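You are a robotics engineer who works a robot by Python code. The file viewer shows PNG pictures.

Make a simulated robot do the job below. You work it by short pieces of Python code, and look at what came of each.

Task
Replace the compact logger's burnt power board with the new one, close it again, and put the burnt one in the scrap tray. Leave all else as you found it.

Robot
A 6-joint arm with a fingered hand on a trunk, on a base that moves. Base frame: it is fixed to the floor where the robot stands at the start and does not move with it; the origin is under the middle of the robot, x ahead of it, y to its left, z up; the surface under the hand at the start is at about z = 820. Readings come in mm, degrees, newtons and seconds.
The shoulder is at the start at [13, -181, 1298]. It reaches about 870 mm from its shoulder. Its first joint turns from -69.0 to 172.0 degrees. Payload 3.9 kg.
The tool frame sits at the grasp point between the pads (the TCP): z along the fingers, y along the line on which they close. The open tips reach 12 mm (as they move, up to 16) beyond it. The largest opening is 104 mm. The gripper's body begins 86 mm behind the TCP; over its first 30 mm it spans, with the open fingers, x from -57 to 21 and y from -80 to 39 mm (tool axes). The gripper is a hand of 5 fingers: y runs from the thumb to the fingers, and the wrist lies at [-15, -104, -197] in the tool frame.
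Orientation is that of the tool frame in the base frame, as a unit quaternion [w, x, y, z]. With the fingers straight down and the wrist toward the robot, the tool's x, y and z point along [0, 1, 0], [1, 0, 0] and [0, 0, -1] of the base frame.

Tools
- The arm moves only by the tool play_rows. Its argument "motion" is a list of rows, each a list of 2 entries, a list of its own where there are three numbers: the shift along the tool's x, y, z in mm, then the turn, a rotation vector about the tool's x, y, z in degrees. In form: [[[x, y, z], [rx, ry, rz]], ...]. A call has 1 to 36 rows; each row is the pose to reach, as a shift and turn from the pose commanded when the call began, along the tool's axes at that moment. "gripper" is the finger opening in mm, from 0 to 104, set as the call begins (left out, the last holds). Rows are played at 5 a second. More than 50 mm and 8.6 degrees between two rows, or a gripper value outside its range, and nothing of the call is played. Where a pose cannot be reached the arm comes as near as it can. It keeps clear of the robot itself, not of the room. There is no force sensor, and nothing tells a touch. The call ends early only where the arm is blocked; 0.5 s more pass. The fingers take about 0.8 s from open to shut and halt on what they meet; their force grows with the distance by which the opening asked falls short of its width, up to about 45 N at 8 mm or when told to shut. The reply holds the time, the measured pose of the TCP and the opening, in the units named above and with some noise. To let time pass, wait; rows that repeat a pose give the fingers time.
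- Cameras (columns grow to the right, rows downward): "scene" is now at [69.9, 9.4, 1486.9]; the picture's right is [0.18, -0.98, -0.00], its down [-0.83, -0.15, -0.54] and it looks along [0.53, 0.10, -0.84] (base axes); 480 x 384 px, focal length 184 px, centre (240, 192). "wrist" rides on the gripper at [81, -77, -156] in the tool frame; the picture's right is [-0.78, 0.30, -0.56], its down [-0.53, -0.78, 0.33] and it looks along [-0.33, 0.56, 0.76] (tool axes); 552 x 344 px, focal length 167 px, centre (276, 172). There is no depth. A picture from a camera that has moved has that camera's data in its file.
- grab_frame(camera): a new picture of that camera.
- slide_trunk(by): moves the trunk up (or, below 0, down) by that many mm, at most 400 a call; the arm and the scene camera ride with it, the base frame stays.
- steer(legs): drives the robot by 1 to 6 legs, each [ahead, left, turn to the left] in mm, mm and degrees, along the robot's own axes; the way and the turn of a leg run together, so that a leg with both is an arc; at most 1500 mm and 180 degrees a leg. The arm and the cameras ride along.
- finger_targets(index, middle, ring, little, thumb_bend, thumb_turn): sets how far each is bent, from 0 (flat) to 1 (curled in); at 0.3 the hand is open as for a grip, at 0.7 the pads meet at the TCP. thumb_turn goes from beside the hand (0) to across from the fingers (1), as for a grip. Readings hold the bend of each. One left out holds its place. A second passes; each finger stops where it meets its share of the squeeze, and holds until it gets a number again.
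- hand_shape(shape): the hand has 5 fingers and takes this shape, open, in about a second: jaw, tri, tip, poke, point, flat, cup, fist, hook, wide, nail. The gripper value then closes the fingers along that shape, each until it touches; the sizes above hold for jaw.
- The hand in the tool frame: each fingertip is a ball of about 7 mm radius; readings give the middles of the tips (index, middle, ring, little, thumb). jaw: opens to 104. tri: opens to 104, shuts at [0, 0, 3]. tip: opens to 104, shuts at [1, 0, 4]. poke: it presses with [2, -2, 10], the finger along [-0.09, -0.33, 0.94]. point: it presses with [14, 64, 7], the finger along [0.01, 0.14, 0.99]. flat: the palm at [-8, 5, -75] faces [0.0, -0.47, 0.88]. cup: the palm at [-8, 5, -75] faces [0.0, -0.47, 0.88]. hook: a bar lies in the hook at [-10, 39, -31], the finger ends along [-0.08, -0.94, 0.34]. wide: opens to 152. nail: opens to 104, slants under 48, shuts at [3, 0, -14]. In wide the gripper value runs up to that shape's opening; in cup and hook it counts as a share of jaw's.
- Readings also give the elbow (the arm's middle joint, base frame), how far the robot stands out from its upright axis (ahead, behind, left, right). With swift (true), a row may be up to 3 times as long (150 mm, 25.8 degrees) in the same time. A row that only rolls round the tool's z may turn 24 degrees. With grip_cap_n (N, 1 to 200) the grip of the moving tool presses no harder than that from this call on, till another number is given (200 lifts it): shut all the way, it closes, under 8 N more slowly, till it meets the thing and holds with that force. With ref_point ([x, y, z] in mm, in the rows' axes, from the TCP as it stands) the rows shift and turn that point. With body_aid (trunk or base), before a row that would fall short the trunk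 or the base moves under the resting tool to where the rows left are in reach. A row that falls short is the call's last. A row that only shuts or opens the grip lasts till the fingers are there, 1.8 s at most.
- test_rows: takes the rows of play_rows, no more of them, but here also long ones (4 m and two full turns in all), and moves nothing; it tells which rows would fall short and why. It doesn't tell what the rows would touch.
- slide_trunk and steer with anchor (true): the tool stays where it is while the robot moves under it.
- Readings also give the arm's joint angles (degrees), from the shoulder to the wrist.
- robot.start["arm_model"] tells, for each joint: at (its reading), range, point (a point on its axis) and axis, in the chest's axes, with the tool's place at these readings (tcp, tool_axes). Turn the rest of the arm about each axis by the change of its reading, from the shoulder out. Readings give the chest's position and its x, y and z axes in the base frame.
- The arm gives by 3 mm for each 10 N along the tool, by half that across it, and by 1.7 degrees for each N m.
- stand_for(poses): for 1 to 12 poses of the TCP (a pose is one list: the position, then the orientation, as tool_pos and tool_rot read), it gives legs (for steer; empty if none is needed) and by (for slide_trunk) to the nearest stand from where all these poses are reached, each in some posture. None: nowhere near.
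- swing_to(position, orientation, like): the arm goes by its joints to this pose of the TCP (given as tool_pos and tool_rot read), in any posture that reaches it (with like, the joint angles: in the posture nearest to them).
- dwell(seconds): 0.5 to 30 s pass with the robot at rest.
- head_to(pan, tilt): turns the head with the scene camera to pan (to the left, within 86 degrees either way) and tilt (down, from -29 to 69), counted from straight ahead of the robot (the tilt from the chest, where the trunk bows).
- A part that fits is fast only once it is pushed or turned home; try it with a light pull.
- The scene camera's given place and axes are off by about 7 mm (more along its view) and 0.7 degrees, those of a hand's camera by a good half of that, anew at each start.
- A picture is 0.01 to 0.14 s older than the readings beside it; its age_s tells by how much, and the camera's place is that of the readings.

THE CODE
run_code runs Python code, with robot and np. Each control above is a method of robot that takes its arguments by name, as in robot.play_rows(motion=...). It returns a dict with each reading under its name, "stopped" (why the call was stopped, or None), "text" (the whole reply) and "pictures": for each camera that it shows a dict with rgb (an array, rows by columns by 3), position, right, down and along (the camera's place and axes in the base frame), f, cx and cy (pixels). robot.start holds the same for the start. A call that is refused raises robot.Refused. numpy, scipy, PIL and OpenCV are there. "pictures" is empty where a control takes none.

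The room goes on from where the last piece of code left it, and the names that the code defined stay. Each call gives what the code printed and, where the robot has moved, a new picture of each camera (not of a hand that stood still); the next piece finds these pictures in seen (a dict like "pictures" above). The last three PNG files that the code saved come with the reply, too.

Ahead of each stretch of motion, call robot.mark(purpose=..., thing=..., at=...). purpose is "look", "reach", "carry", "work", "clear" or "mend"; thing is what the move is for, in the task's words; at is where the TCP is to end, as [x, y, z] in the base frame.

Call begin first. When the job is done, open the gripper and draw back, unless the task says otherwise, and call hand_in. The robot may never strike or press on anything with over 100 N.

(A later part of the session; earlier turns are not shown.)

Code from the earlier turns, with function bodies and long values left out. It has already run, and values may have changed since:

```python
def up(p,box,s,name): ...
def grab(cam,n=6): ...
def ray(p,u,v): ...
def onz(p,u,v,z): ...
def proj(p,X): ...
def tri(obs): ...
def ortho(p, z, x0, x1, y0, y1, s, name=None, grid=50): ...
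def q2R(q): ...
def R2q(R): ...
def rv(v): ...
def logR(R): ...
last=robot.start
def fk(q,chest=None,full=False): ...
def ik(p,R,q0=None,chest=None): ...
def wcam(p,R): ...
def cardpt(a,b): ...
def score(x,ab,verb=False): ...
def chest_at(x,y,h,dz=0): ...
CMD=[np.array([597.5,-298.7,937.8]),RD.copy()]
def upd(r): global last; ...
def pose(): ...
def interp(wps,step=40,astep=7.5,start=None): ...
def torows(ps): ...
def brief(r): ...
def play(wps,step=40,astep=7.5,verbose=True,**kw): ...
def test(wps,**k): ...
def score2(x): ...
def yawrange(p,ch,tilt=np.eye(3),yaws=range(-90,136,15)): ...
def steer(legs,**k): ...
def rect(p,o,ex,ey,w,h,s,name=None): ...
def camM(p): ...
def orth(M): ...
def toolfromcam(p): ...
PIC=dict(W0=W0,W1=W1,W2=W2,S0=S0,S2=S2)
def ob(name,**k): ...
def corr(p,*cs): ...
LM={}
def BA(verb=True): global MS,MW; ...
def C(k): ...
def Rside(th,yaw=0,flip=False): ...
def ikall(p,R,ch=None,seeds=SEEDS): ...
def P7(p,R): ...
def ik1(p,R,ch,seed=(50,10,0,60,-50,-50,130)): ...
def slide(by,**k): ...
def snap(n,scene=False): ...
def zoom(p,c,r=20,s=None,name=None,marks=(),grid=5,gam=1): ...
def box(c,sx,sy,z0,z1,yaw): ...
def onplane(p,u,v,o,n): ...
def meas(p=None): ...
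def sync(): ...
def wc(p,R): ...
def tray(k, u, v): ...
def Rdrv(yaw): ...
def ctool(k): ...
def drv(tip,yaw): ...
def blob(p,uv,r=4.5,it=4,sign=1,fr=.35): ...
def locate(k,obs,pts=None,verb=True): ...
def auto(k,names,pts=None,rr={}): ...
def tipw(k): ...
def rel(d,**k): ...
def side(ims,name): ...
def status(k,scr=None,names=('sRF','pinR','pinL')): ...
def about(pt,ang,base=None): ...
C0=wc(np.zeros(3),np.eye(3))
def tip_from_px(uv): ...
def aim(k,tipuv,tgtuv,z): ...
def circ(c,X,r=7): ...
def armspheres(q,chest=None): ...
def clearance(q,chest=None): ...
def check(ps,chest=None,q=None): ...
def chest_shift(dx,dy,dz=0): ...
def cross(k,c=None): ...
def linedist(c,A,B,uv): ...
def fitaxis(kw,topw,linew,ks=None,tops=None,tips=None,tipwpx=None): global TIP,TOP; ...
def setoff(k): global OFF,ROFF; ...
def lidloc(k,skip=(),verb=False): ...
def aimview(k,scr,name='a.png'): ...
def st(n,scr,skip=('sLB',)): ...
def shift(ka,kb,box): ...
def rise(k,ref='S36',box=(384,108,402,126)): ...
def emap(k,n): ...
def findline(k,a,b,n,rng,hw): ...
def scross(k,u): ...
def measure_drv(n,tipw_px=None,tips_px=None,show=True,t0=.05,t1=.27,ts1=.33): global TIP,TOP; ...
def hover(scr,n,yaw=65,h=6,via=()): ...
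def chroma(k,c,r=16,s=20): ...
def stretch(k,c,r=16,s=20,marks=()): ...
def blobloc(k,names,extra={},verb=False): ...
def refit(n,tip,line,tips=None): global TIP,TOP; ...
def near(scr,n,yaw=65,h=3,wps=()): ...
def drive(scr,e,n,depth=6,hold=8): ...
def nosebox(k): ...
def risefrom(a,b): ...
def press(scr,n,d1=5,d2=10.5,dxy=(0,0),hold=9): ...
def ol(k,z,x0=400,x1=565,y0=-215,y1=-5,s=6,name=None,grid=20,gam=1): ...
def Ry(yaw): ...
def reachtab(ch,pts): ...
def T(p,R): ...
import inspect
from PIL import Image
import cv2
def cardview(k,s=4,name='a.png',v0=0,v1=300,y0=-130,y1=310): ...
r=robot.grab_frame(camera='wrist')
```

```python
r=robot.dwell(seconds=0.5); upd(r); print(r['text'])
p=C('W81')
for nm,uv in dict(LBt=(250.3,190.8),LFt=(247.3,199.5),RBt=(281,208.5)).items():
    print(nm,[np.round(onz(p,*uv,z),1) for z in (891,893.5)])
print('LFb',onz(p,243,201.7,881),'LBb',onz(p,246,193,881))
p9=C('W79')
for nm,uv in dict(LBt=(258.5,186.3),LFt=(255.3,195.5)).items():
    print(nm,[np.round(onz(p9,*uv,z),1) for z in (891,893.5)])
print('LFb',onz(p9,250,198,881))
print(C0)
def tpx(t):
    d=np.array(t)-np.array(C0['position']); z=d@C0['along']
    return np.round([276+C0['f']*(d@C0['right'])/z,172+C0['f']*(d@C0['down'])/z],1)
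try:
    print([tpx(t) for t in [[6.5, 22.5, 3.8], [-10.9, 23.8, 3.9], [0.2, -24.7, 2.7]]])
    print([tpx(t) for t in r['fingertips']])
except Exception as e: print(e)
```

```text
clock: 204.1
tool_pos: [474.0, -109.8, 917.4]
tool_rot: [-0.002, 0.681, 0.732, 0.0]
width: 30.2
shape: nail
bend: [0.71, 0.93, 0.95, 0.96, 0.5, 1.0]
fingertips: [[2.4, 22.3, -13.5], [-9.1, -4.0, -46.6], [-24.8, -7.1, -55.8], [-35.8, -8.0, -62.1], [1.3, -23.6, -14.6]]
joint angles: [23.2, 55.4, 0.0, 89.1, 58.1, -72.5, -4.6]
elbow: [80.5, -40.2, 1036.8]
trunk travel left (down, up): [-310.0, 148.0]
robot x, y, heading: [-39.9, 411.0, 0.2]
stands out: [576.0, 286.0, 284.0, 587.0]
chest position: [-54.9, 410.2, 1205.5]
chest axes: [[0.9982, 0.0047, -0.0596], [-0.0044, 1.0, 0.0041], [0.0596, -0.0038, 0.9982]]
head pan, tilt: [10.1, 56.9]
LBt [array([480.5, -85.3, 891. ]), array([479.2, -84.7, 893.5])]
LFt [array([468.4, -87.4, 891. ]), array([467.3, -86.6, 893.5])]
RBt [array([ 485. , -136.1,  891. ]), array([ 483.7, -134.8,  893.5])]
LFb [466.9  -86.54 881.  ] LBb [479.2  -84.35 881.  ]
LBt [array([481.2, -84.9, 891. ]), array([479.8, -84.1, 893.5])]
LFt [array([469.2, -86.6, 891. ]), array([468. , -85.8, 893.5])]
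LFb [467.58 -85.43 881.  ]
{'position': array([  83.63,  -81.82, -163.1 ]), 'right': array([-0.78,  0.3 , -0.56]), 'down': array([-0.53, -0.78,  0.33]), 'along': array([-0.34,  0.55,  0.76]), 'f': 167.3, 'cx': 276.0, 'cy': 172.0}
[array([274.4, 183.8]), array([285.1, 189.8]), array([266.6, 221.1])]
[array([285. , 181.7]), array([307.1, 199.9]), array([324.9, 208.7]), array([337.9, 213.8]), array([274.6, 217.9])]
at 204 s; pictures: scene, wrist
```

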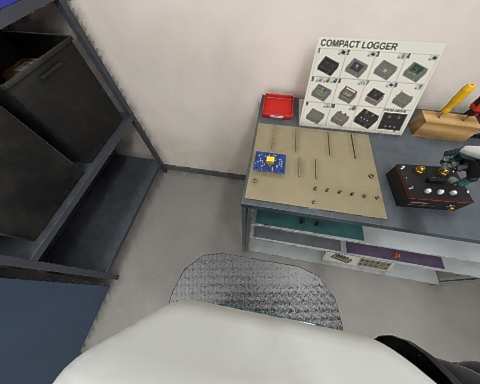

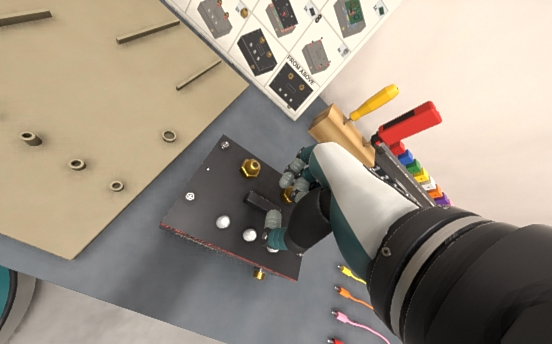

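```python
robot.mark(purpose="reach", thing="lid handle", at=[474.5,-100.5,892])
pH=np.array([474.5,-100.5,0.])
play([(pH+[0,0,928],Ry(4.2))])
r=robot.hand_shape(shape='jaw'); upd(r)
play([(pH+[0,0,z],Ry(4.2)) for z in (926,924,921,918,914,910)],gripper=20)
print(last['text'])
snap('82',True)
zoom(PIC['W82'],(280,200),55,9,'a.png',grid=10)
```

```text
t 204.8 stop None pos [ 473.8 -101.2  927.3] err [-0.7 -0.7 -0.7] rerr [ 0.1  0.2 -0.1] w 30.1 q [23.1, 55.8, 0.0, 91.6, 57.8, -73.7, -2.5]
t 207.4 stop None pos [ 475.2 -100.6  909.6] err [ 0.7 -0.1 -0.4] rerr [ 0.2  0.2 -0.1] w 21.0 q [22.0, 54.4, 0.0, 90.4, 56.7, -72.0, -3.5]
clock: 207.4
tool_pos: [475.2, -100.6, 909.6]
tool_rot: [-0.002, 0.681, 0.732, 0.0]
width: 21.0
shape: jaw
bend: [0.64, 0.63, 0.62, 0.62, 0.61, 1.0]
fingertips: [[6.0, 14.7, 4.4], [-10.8, 16.2, 3.9], [-26.7, 18.2, 0.8], [-43.1, 19.1, -12.3], [0.0, -16.2, 2.7]]
joint angles: [22.0, 54.4, 0.0, 90.4, 56.7, -72.0, -3.5]
elbow: [77.9, -34.9, 1033.7]
joints allow a turn about the tool's z of: [150.0, -60.0]
trunk travel left (down, up): [-310.0, 148.0]
robot x, y, heading: [-39.9, 411.0, 0.2]
stands out: [569.0, 286.0, 284.0, 577.0]
chest position: [-54.9, 410.3, 1205.5]
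chest axes: [[0.9982, 0.0047, -0.0596], [-0.0044, 1.0, 0.0041], [0.0596, -0.0038, 0.9982]]
head pan, tilt: [10.1, 56.9]
a.png origin 225 145 scale 9
at 207 s; pictures: scene, wrist, a.png
```

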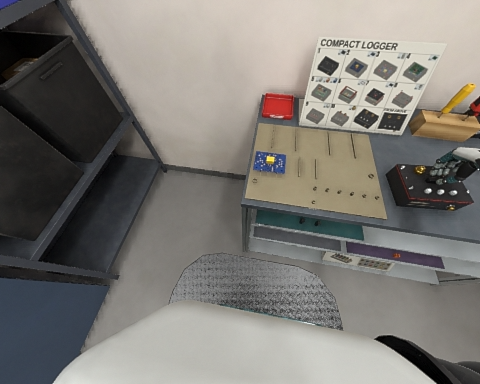

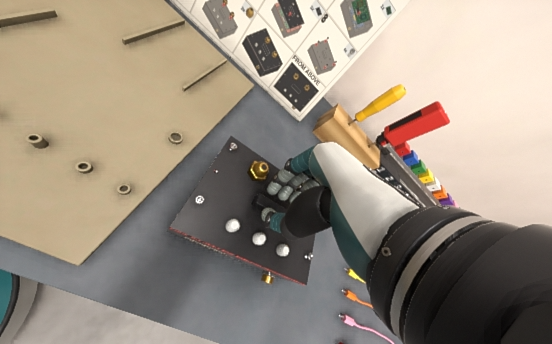

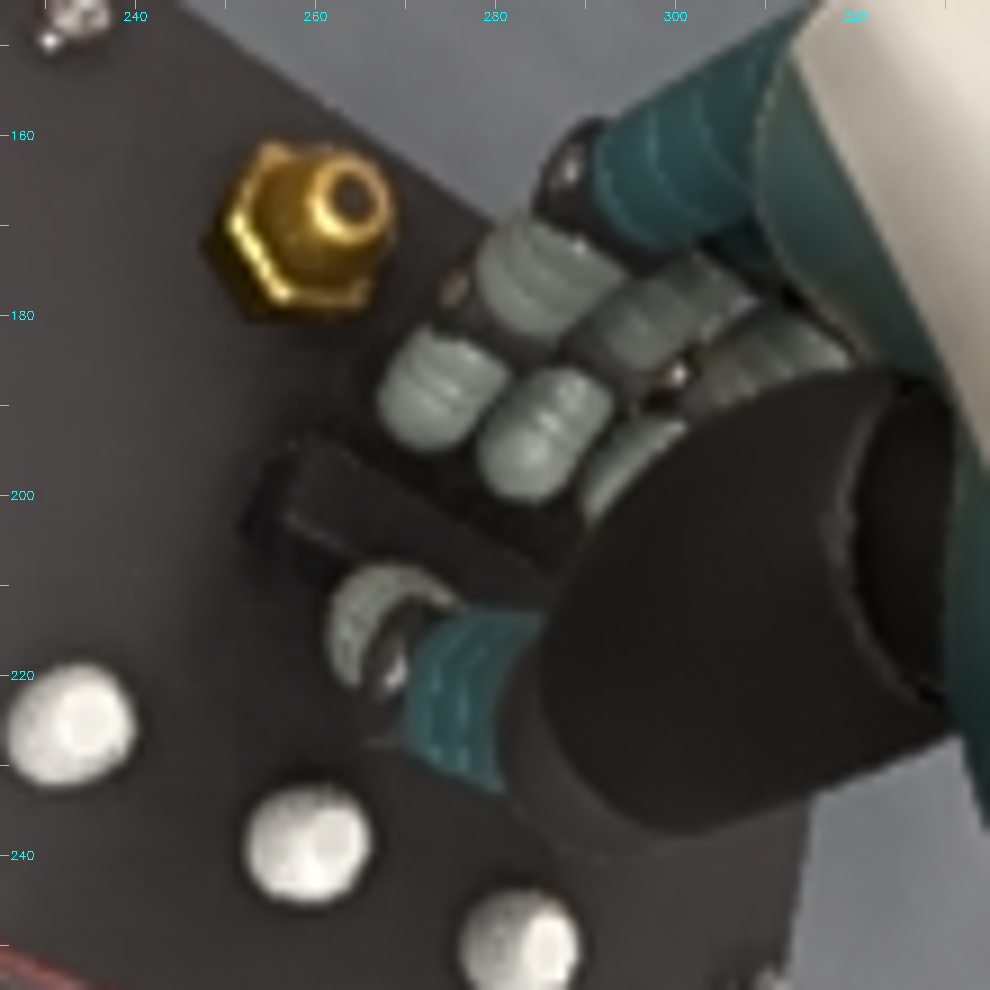

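```python
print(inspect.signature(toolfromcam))
def avgcam(n=10):
    P=[];
    for i in range(n):
        r=robot.grab_frame(camera='wrist'); P.append(r['pictures']['wrist']['position'])
    P=np.array(P,float)
    return P.mean(0),P.std(0)
a0,s0=avgcam(12); c0=CMD[0].copy() if isinstance(CMD,(tuple,list)) else None
print(a0,s0,type(CMD),CMD)
play([(pH+[0,0,z],Ry(4.2)) for z in (901,895,892)])
a1,s1=avgcam(12); print(a1,s1,a1-a0)
print(last['text'])
snap('83',True)
zoom(PIC['W83'],(280,200),55,9,'a.png',grid=10)
```

```text
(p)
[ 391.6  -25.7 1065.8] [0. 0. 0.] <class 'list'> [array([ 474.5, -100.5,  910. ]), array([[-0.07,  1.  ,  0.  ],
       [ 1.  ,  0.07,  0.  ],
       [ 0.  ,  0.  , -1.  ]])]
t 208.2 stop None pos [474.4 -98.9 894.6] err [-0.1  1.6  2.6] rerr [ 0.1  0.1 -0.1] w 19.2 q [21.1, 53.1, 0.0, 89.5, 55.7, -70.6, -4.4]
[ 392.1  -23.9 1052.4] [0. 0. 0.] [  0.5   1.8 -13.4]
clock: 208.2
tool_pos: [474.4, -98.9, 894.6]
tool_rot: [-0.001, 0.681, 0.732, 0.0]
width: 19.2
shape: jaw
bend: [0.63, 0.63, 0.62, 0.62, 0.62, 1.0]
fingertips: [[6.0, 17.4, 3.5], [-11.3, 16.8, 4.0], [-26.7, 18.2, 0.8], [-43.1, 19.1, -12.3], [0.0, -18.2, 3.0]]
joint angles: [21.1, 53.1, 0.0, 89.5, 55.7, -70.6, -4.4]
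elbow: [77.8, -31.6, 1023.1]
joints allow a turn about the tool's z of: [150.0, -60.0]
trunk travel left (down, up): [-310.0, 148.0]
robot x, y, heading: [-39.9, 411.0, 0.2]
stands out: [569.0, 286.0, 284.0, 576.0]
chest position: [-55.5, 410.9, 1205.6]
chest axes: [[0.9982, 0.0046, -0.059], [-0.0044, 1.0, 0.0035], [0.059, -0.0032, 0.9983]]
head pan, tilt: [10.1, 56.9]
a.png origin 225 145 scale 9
at 208 s; pictures: scene, wrist, a.png
```

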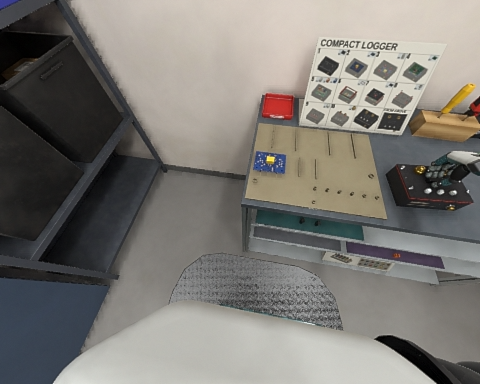

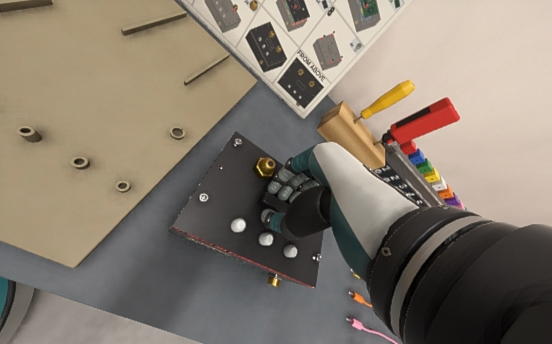

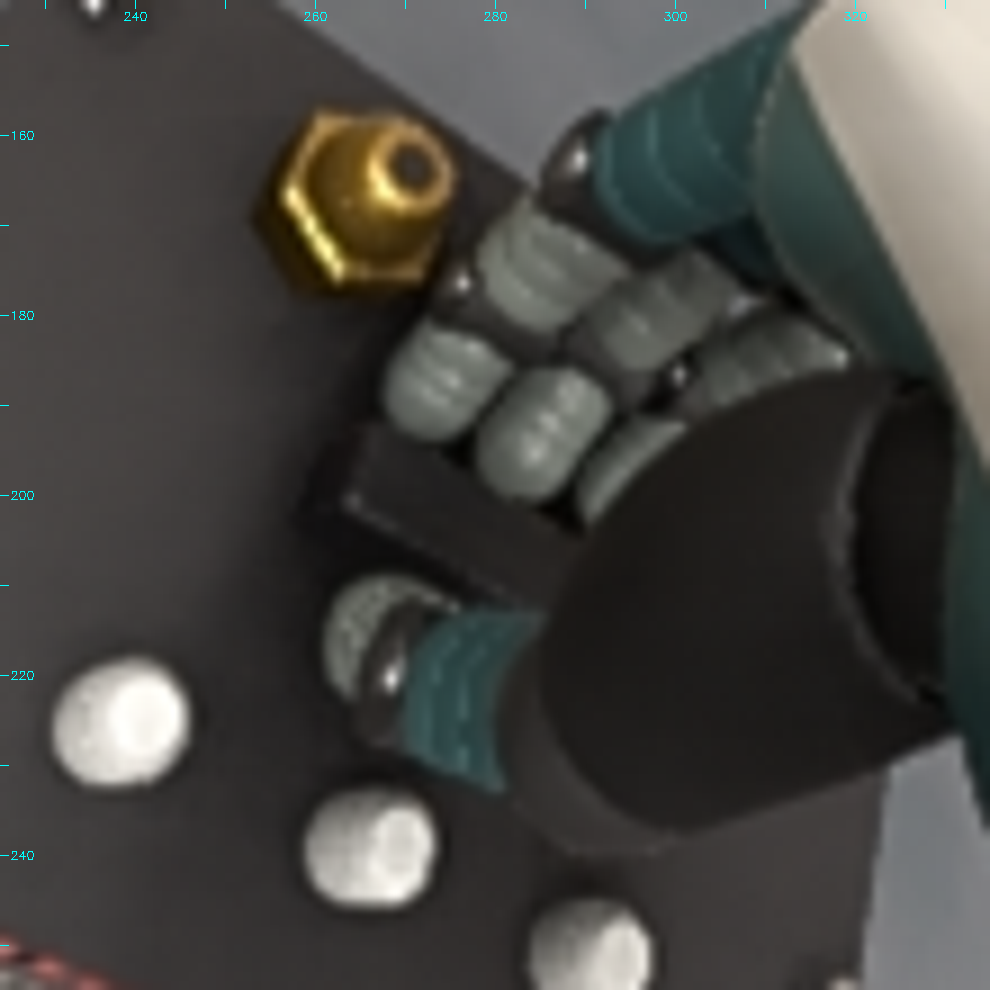

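```python
robot.mark(purpose="work", thing="lid handle", at=[474.5,-100.5,894])
play([(pH+[0,0,893],Ry(4.2))]*4,gripper=0,grip_cap_n=15)
print(last['fingertips'],last['bend'])
snap('84',True)
zoom(PIC['W84'],(280,200),55,9,'a.png',grid=10)
print(PIC['W84']['position'],PIC['W83']['position'])
print(shift('W83','W84',(225,215,250,235)))
```

```text
t 209.7 stop None pos [472.9 -99.2 896.9] err [-1.6  1.3  3.9] rerr [0.  0.  0.1] w 7.2 q [21.2, 53.2, 0.0, 89.5, 55.8, -70.6, -4.5]
[[5.3, 7.3, 2.9], [-10.7, 9.1, 2.6], [-25.8, 8.2, 0.2], [-42.8, 7.3, -11.8], [0.1, -10.1, 2.1]] [0.7, 0.69, 0.7, 0.71, 0.67, 1.0]
a.png origin 225 145 scale 9
[ 391.2  -25.2 1052.2] [ 392.1  -23.9 1052.4]
[-0.1  -0.18]
at 210 s; pictures: scene, wrist, a.png
```

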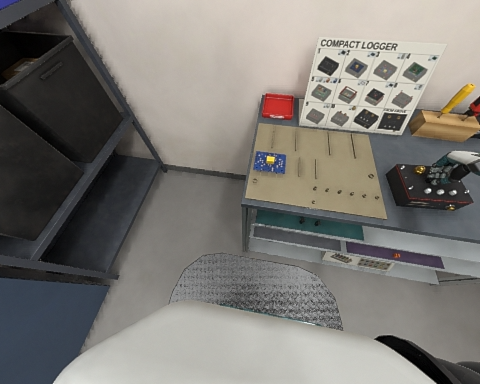

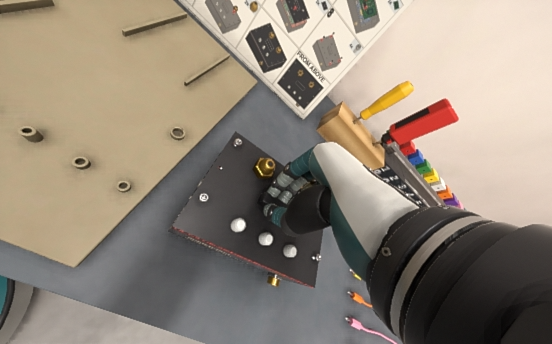

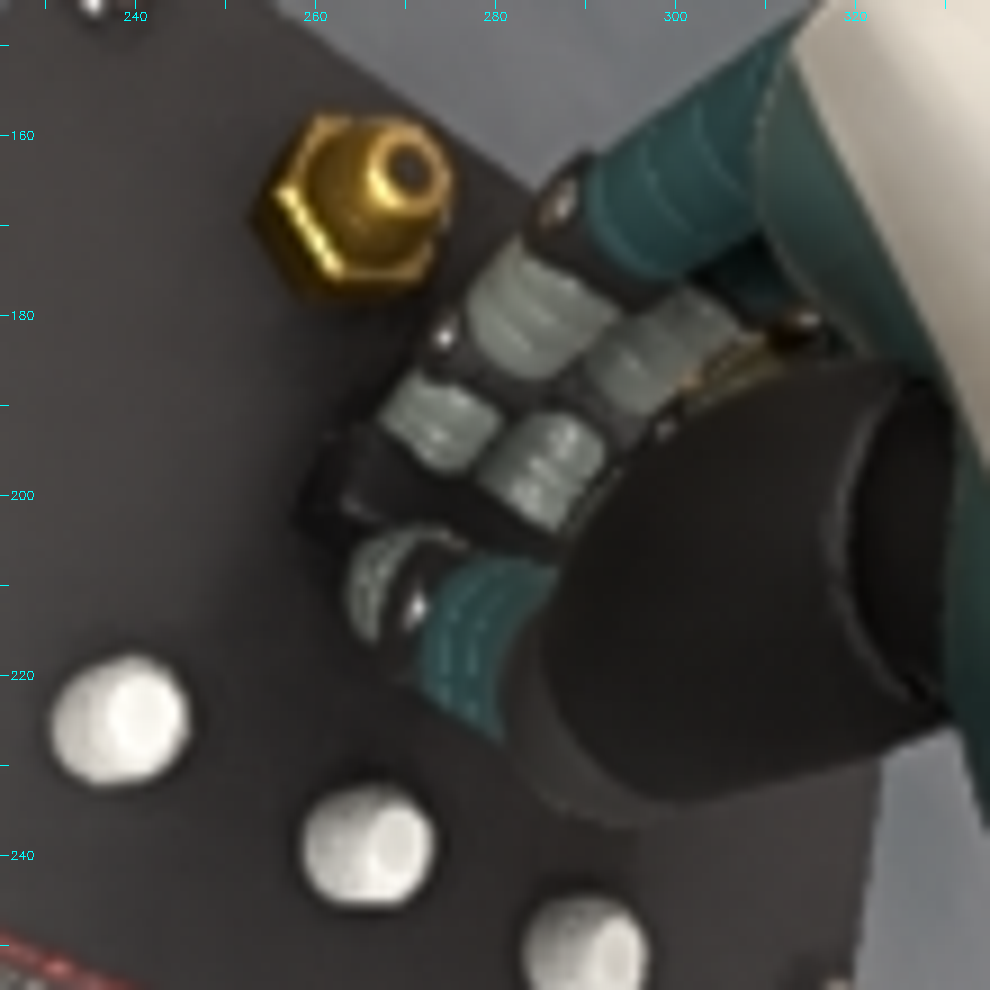

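```python
robot.mark(purpose="carry", thing="lid", at=[474.5,-100.5,901])
play([(pH+[0,0,z],Ry(4.2)) for z in (896,899,901)])
print(last['fingertips'],last['bend'])
snap('85',True)
zoom(PIC['W85'],(260,210),95,5,'a.png',grid=20)
print(PIC['W85']['position'])
print('knob',shift('W84','W85',(225,215,250,235)),'gland',shift('W84','W85',(252,152,276,178)),'jack',shift('W84','W85',(265,272,285,290)),'ring',shift('W84','W85',(165,122,190,145)))
```

```text
t 210.9 stop None pos [475.3 -98.3 908.2] err [0.8 2.2 7.2] rerr [ 0.  -0.3  0. ] w 5.9 q [21.9, 54.1, 0.0, 90.1, 56.4, -71.3, -3.9]
[[6.3, 5.7, 1.9], [-10.5, 7.3, 3.6], [-26.5, 5.6, -0.8], [-42.1, 5.8, -11.7], [0.1, 0.2, -0.3]] [0.71, 0.7, 0.71, 0.71, 0.73, 1.0]
a.png origin 165 115 scale 5
[ 392.35  -26.68 1061.98]
knob [-5.87  1.07] gland [0.77 0.25] jack [0.78 0.95] ring [-0.88  0.99]
at 211 s; pictures: scene, wrist, a.png
```

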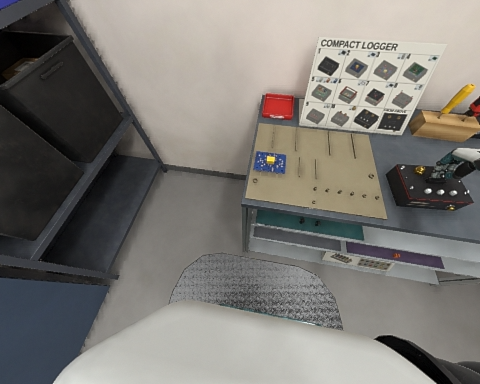

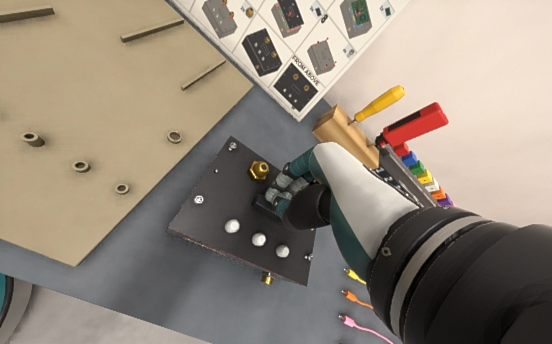

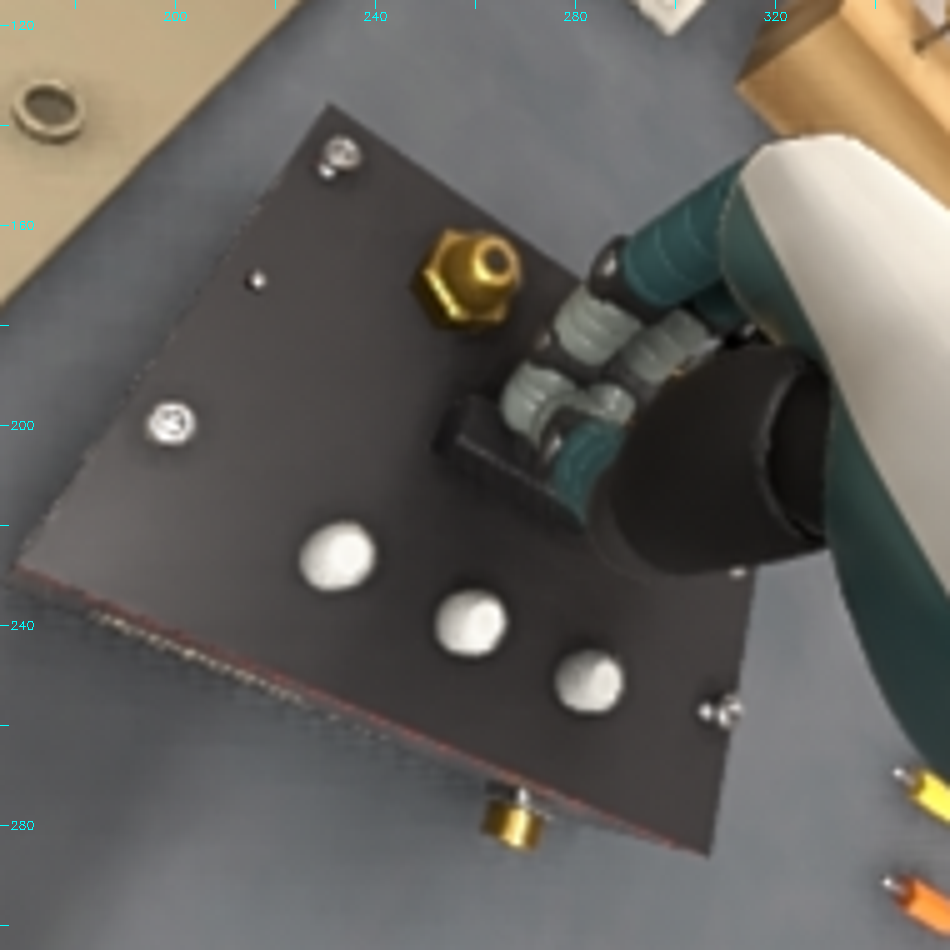

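```python
def dark(k,c,r,s,name,lo=15,hi=80):
    p=PIC[k]; im=p['rgb'].astype('f4').mean(2)
    u,v=c
    M=np.array([[1/s,0,u-r],[0,1/s,v-r]],'f4')
    o=cv2.warpAffine(im,M,(int(2*r*s),int(2*r*s)),flags=cv2.INTER_CUBIC|cv2.WARP_INVERSE_MAP)
    o=np.clip((o-lo)/(hi-lo),0,1)*255
    I=Image.fromarray(o.astype('u1'))
    if name: I.save(name)
    return np.array(I.convert('RGB'))
a=dark('W81',(262,203),28,12,None); b=dark('W68',tuple(proj(C('W68'),np.array([475,-110,888.]))),22,12*28/22,None)
Image.fromarray(np.hstack([a,b[:a.shape[0]]])).save('a.png')
a=dark('W84',(275,203),28,12,None,15,160); b=dark('W85',(272,203),28,12,None,15,160)
Image.fromarray(np.hstack([a,b])).save('b.png')
ims=[]
for k in ['W0','W1','W3','W67','W66','W10']:
    c=proj(C(k),np.array([475,-110,888.])); print(k,c)
    ims.append(dark(k,tuple(c),20,12,None))
Image.fromarray(np.vstack([np.hstack(ims[:3]),np.hstack(ims[3:])])).save('c.png')
```

```text
W0 [-62.12 244.56]
W1 [-15.82 306.98]
W3 [108.94 342.55]
W67 [419.32 209.98]
W66 [445.09 592.14]
W10 [568.61 420.69]
at 211 s; pictures: a.png, b.png, c.png
```

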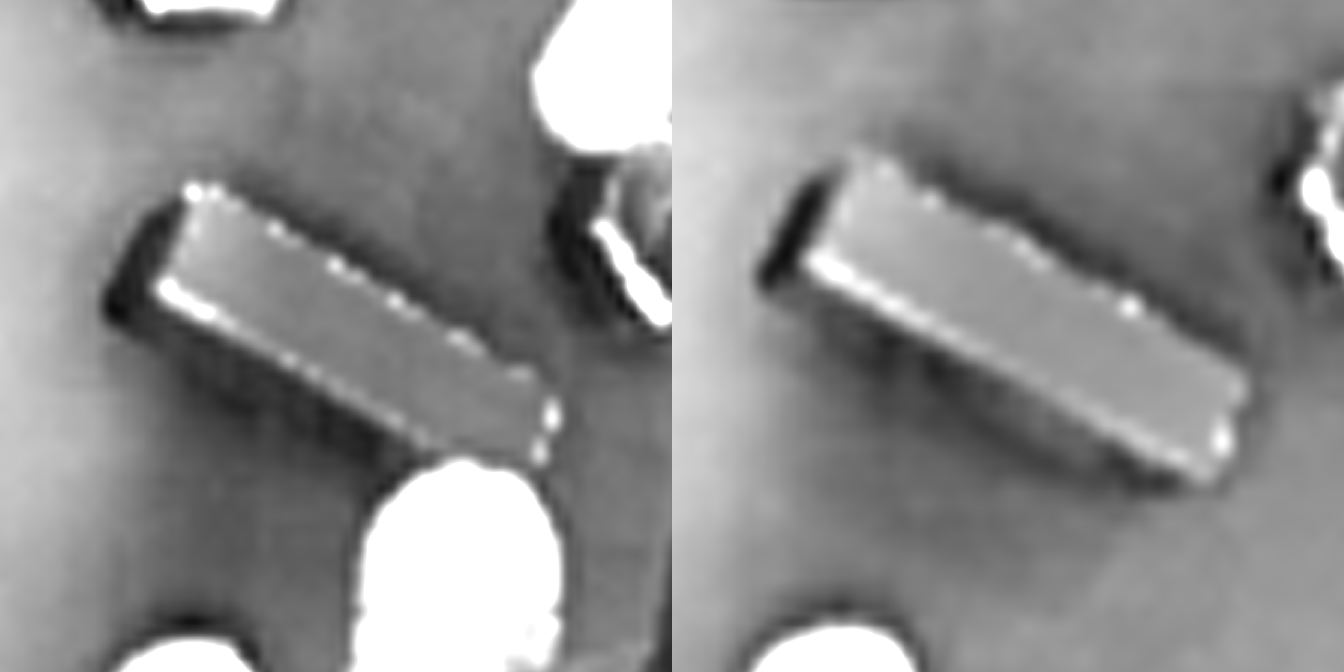

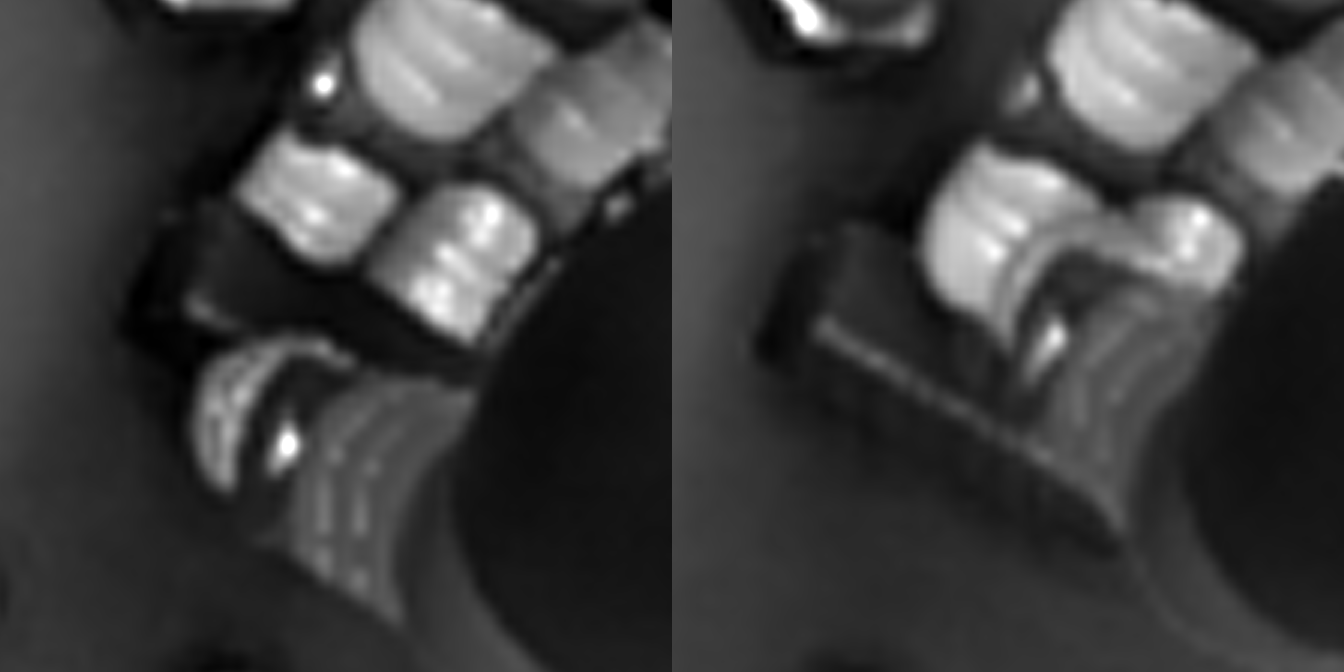

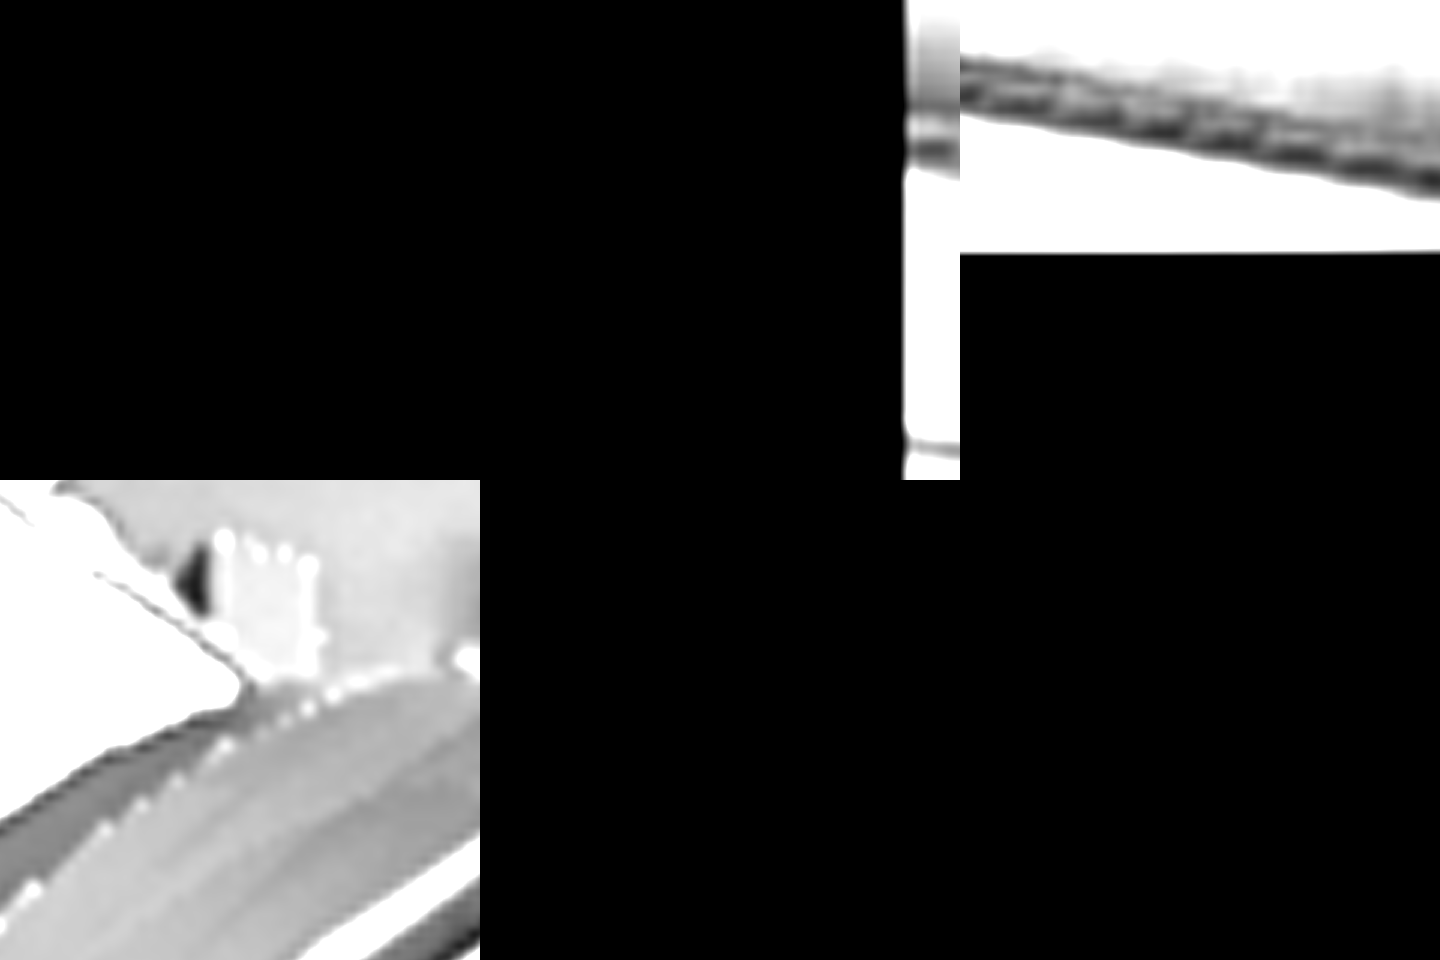

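```python
robot.mark(purpose="mend", thing="lid handle", at=[475,-100.5,894])
pH=np.array([475.0,-100.5,0.])
play([(pH+[0,0,z],Ry(4.2)) for z in (911,911,910,902,896,894)],gripper=22,grip_cap_n=5)
print(last['fingertips'],last['bend'])
snap('86')
play([(pH+[0,0,894],Ry(4.2))]*4,gripper=0,grip_cap_n=5)
print(last['fingertips'],last['bend'])
snap('87')
r=robot.dwell(seconds=0.7); upd(r); print(r['fingertips'],r['width'],r['tool_pos'])
snap('88')
a=zoom(PIC['W86'],(275,203),28,10,'a.png',grid=10);zoom(PIC['W88'],(275,203),28,16,'b.png',grid=10)
```

```text
t 212.7 stop None pos [ 474.6 -100.   894.7] err [-0.4  0.5  0.7] rerr [ 0.1  0.1 -0.1] w 20.7 q [21.4, 53.1, 0.0, 89.3, 55.7, -70.7, -4.6]
[[6.4, 18.5, 3.8], [-11.3, 18.2, 4.0], [-28.1, 19.1, 0.3], [-42.9, 19.2, -12.2], [-0.4, -19.1, 3.2]] [0.62, 0.61, 0.61, 0.61, 0.63, 1.0]
t 214.8 stop None pos [ 474.8 -100.2  894.2] err [-0.2  0.3  0.2] rerr [ 0.1  0.1 -0.1] w 6.6 q [21.5, 52.9, 0.0, 89.0, 55.7, -70.7, -4.9]
[[5.8, 6.6, 3.3], [-10.6, 7.1, 4.1], [-27.6, 7.1, 0.6], [-43.0, 4.8, -11.9], [-0.5, -12.4, 1.4]] [0.7, 0.7, 0.7, 0.71, 0.65, 1.0]
[[5.8, 6.3, 4.0], [-10.6, 7.1, 4.1], [-28.3, 8.6, 0.1], [-43.6, 3.6, -10.5], [-0.5, -12.4, 1.4]] 6.5 [474.7, -100.2, 894.4]
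a.png origin 247 175 scale 10
b.png origin 247 175 scale 16
at 216 s; pictures: scene, wrist, a.png, b.png
```

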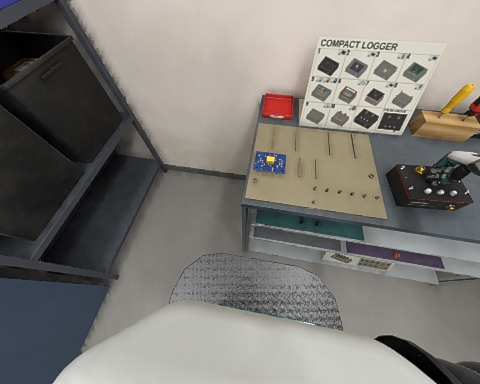

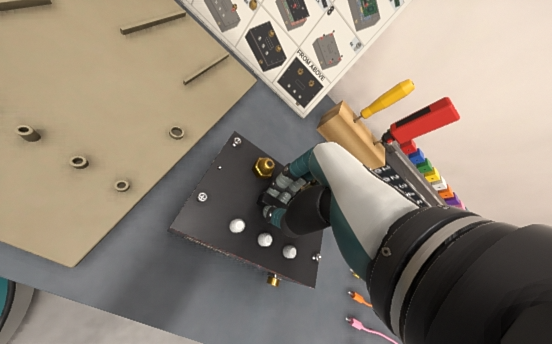

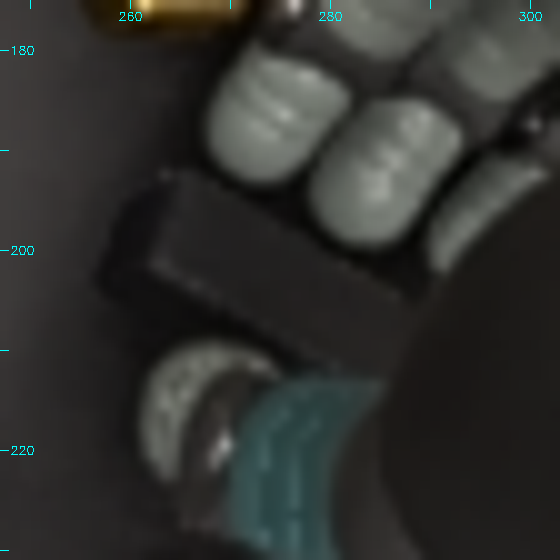

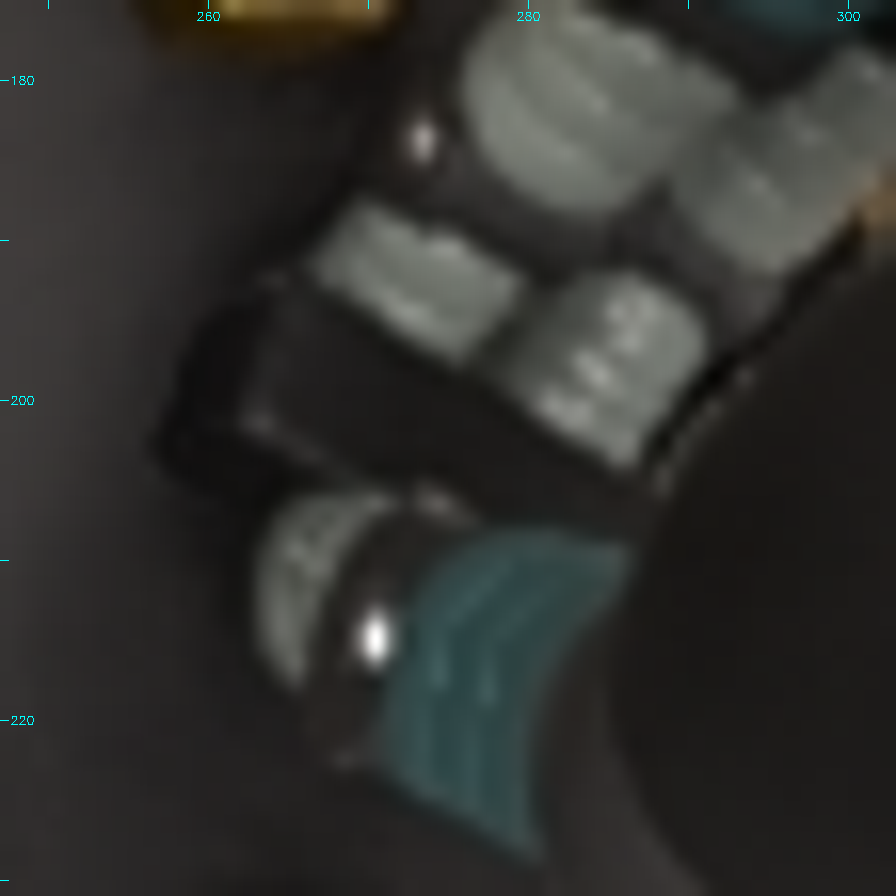

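```python
ims=[]
from PIL import ImageDraw
for k in ['W11','W17','W33','W44','W47','W52','W53','W57','W58','W63','W68','W81']:
    p=C(k)
    c=proj(p,np.array([475,-110,888.])); 
    dist=np.linalg.norm(np.array(p['position'])-[475,-110,888.])
    r=int(round(42/dist*167*1.15))
    o=dark(k,tuple(c),r,180/r,None,20,110)
    o=cv2.resize(o,(360,360)); I=Image.fromarray(o); d=ImageDraw.Draw(I); d.text((3,3),k+str(np.round(p['position'])),fill=(255,255,0))
    ims.append(np.array(I))
Image.fromarray(np.vstack([np.hstack(ims[i:i+4]) for i in (0,4,8)])).save('c.png')
```

```text
at 216 s; pictures: c.png
```

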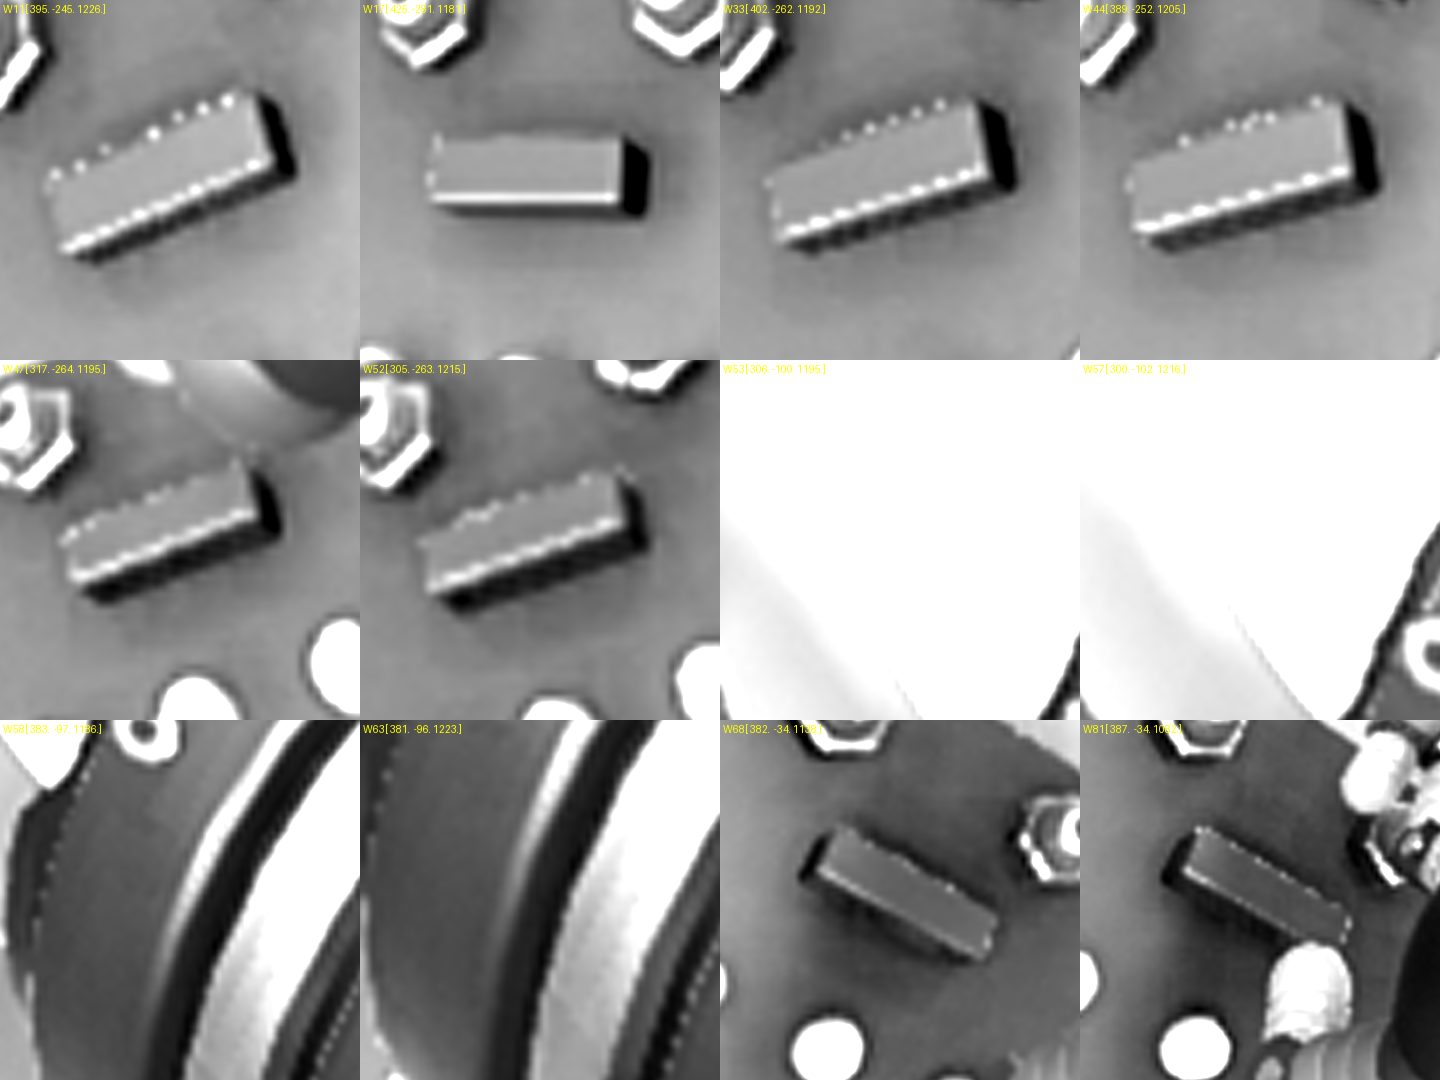

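```python
robot.mark(purpose="work", thing="lid", at=[475,-100.5,898])
def cen(k,uv,r=9,thr=150):
    im=PIC[k]['rgb'].astype('f4').mean(2); u,v=int(round(uv[0])),int(round(uv[1]))
    w=np.clip(im[v-r:v+r+1,u-r:u+r+1]-90,0,50)
    Y,X=np.mgrid[v-r:v+r+1,u-r:u+r+1]
    return np.array([(w*X).sum(),(w*Y).sum()])/w.sum()
k0=cen('W88',(238,226),11); print(k0)
for n,z in (('89',896),('90',898)):
    play([(pH+[0,0,z],Ry(4.2))])
    print(last['fingertips'])
    snap(n)
    print('knob',cen('W'+n,(237,226),11)-k0,'tubes',shift('W88','W'+n,(15,120,100,175)),'jack',shift('W88','W'+n,(265,272,285,290)))
p=C('W88')
for X in ([431.5,-74,890],[425,77,830],[415,-165,850]):
    X=np.array(X,float); print(proj(p,X),proj(p,X-[0,0,1])-proj(p,X))
zoom(PIC['W90'],(260,215),90,5,'a.png',grid=20)
```

```text
[236.78 225.51]
t 216.3 stop None pos [475.7 -99.4 896.7] err [0.7 1.1 0.7] rerr [ 0.1  0.1 -0.1] w 5.9 q [21.7, 53.0, 0.0, 89.1, 55.7, -70.9, -4.8]
[[5.8, 6.3, 4.0], [-10.6, 7.1, 4.1], [-28.8, 7.1, -0.4], [-42.9, 3.2, -12.2], [1.2, -13.6, 2.6]]
knob [-0.72  0.78] tubes [-0.32  1.05] jack [-0.61  0.62]
t 217.1 stop None pos [ 474.3 -100.   898.3] err [-0.7  0.5  0.3] rerr [ 0.1  0.1 -0.1] w 5.8 q [21.6, 53.2, 0.0, 89.3, 55.9, -71.0, -4.6]
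[[5.8, 6.3, 4.0], [-10.6, 7.1, 4.1], [-28.8, 7.1, -0.4], [-43.2, 3.4, -10.8], [1.3, -13.4, 2.2]]
knob [-1.15  0.5 ] tubes [1.42 1.52] jack [-1.38 -0.21]
[236.4  224.52] [-0.37  0.09]
[ 85.48 160.37] [0.31 0.38]
[276.4  274.09] [-0.43 -0.1 ]
a.png origin 170 125 scale 5
at 217 s; pictures: scene, wrist, a.png
```

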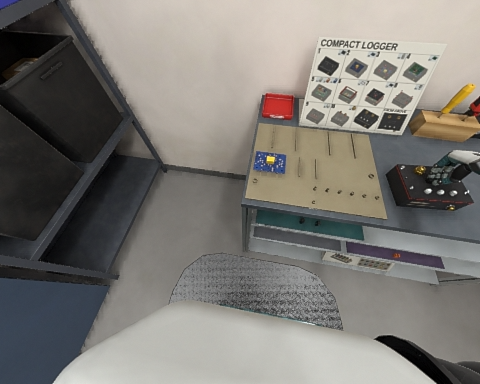

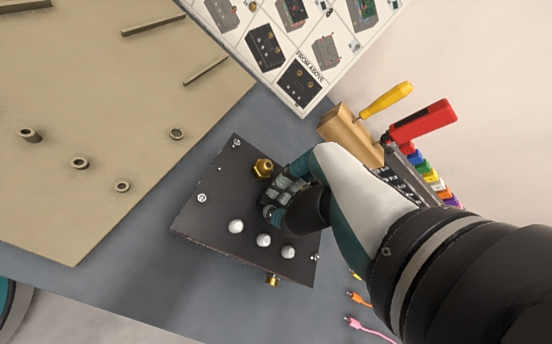

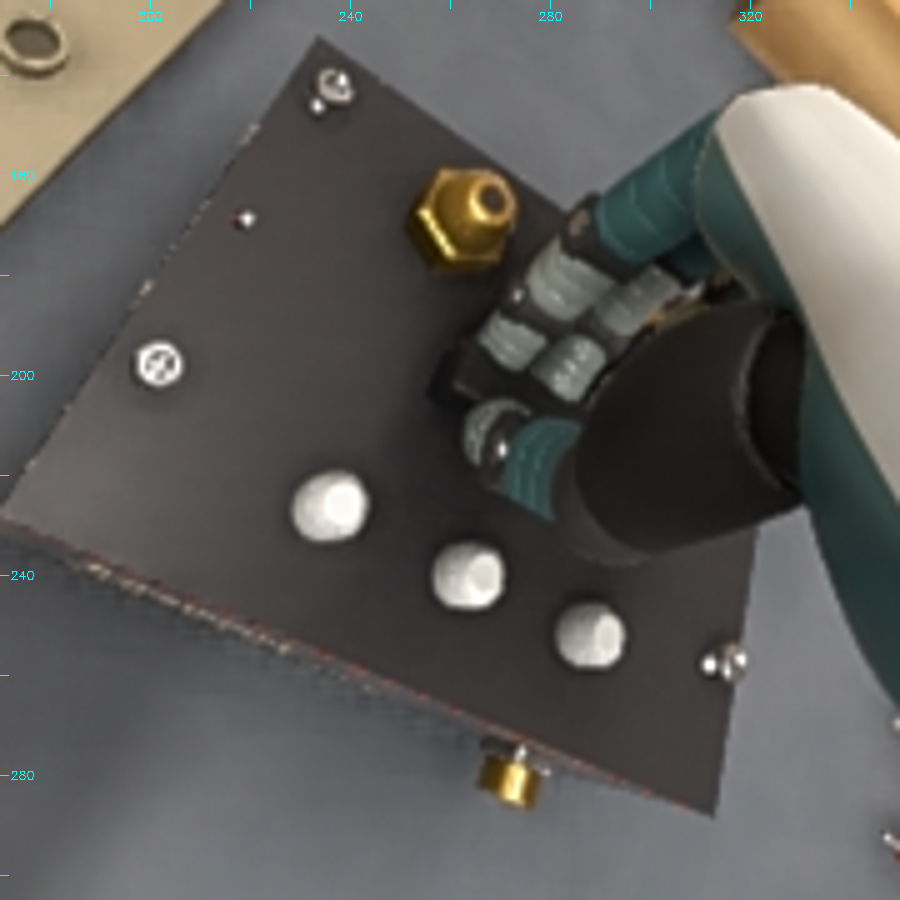

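```python
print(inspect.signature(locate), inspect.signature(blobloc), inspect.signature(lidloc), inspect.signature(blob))
print({k:np.round(v,1).tolist() for k,v in LM.items()})
def darkg(k,c,r,s,lo,hi):
    o=dark(k,c,r,s,None,lo,hi); I=Image.fromarray(o); d=ImageDraw.Draw(I)
    u0,v0=c[0]-r,c[1]-r
    for u in range(int(np.ceil(u0/5)*5),int(u0+2*r),5):
        d.line([((u-u0)*s,0),((u-u0)*s,8)],fill=(0,255,255)); d.text(((u-u0)*s-8,10),str(u),fill=(0,255,255))
    for v in range(int(np.ceil(v0/5)*5),int(v0+2*r),5):
        d.line([(0,(v-v0)*s),(8,(v-v0)*s)],fill=(0,255,255)); d.text((10,(v-v0)*s-5),str(v),fill=(0,255,255))
    return I,d,(u0,v0)
ims=[]
for k,r in (('W11',22),('W47',22),('W68',25),('W81',30)):
    p=C(k); c=np.round(proj(p,np.array([475,-110,888.])))
    s=330/r
    I,d,o=darkg(k,tuple(c),r,s,20,110)
    Rz=rv([0,0,4.2]) if False else np.array([[np.cos(np.radians(4.2)),-np.sin(np.radians(4.2)),0],[np.sin(np.radians(4.2)),np.cos(np.radians(4.2)),0],[0,0,1]])
    for sx in(-6,6):
        for sy in(-25,25):
            for z,col in((881,(255,0,0)),(893.5,(0,255,0))):
                q=(proj(p,np.array([475.4,-110.4,z])+Rz@[sx,sy,0])-o)*s
                d.ellipse([q[0]-2,q[1]-2,q[0]+2,q[1]+2],fill=col)
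    ims.append(np.array(I)[:660,:660])
Image.fromarray(np.vstack([np.hstack(ims[:2]),np.hstack(ims[2:])])).save('a.png')
```

```text
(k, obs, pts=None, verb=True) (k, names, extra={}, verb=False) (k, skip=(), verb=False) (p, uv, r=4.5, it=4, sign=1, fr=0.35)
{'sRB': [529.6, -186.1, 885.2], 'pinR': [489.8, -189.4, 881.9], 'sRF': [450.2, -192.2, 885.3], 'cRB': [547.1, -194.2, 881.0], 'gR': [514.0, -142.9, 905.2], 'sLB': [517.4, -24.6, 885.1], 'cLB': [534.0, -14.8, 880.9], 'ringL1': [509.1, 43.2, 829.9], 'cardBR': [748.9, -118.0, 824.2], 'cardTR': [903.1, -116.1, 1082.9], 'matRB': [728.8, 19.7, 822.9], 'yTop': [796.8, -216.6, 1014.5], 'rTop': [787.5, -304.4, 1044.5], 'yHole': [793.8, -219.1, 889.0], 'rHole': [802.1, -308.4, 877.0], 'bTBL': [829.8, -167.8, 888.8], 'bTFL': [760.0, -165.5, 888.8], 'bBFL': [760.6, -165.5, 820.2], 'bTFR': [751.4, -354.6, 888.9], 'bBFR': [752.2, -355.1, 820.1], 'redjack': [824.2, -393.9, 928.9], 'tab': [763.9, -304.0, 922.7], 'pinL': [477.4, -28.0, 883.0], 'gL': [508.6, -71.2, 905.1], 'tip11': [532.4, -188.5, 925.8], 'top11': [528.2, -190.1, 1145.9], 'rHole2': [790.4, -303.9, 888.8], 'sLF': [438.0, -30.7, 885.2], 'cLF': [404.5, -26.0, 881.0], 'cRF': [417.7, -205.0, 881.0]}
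at 217 s; pictures: a.png
```

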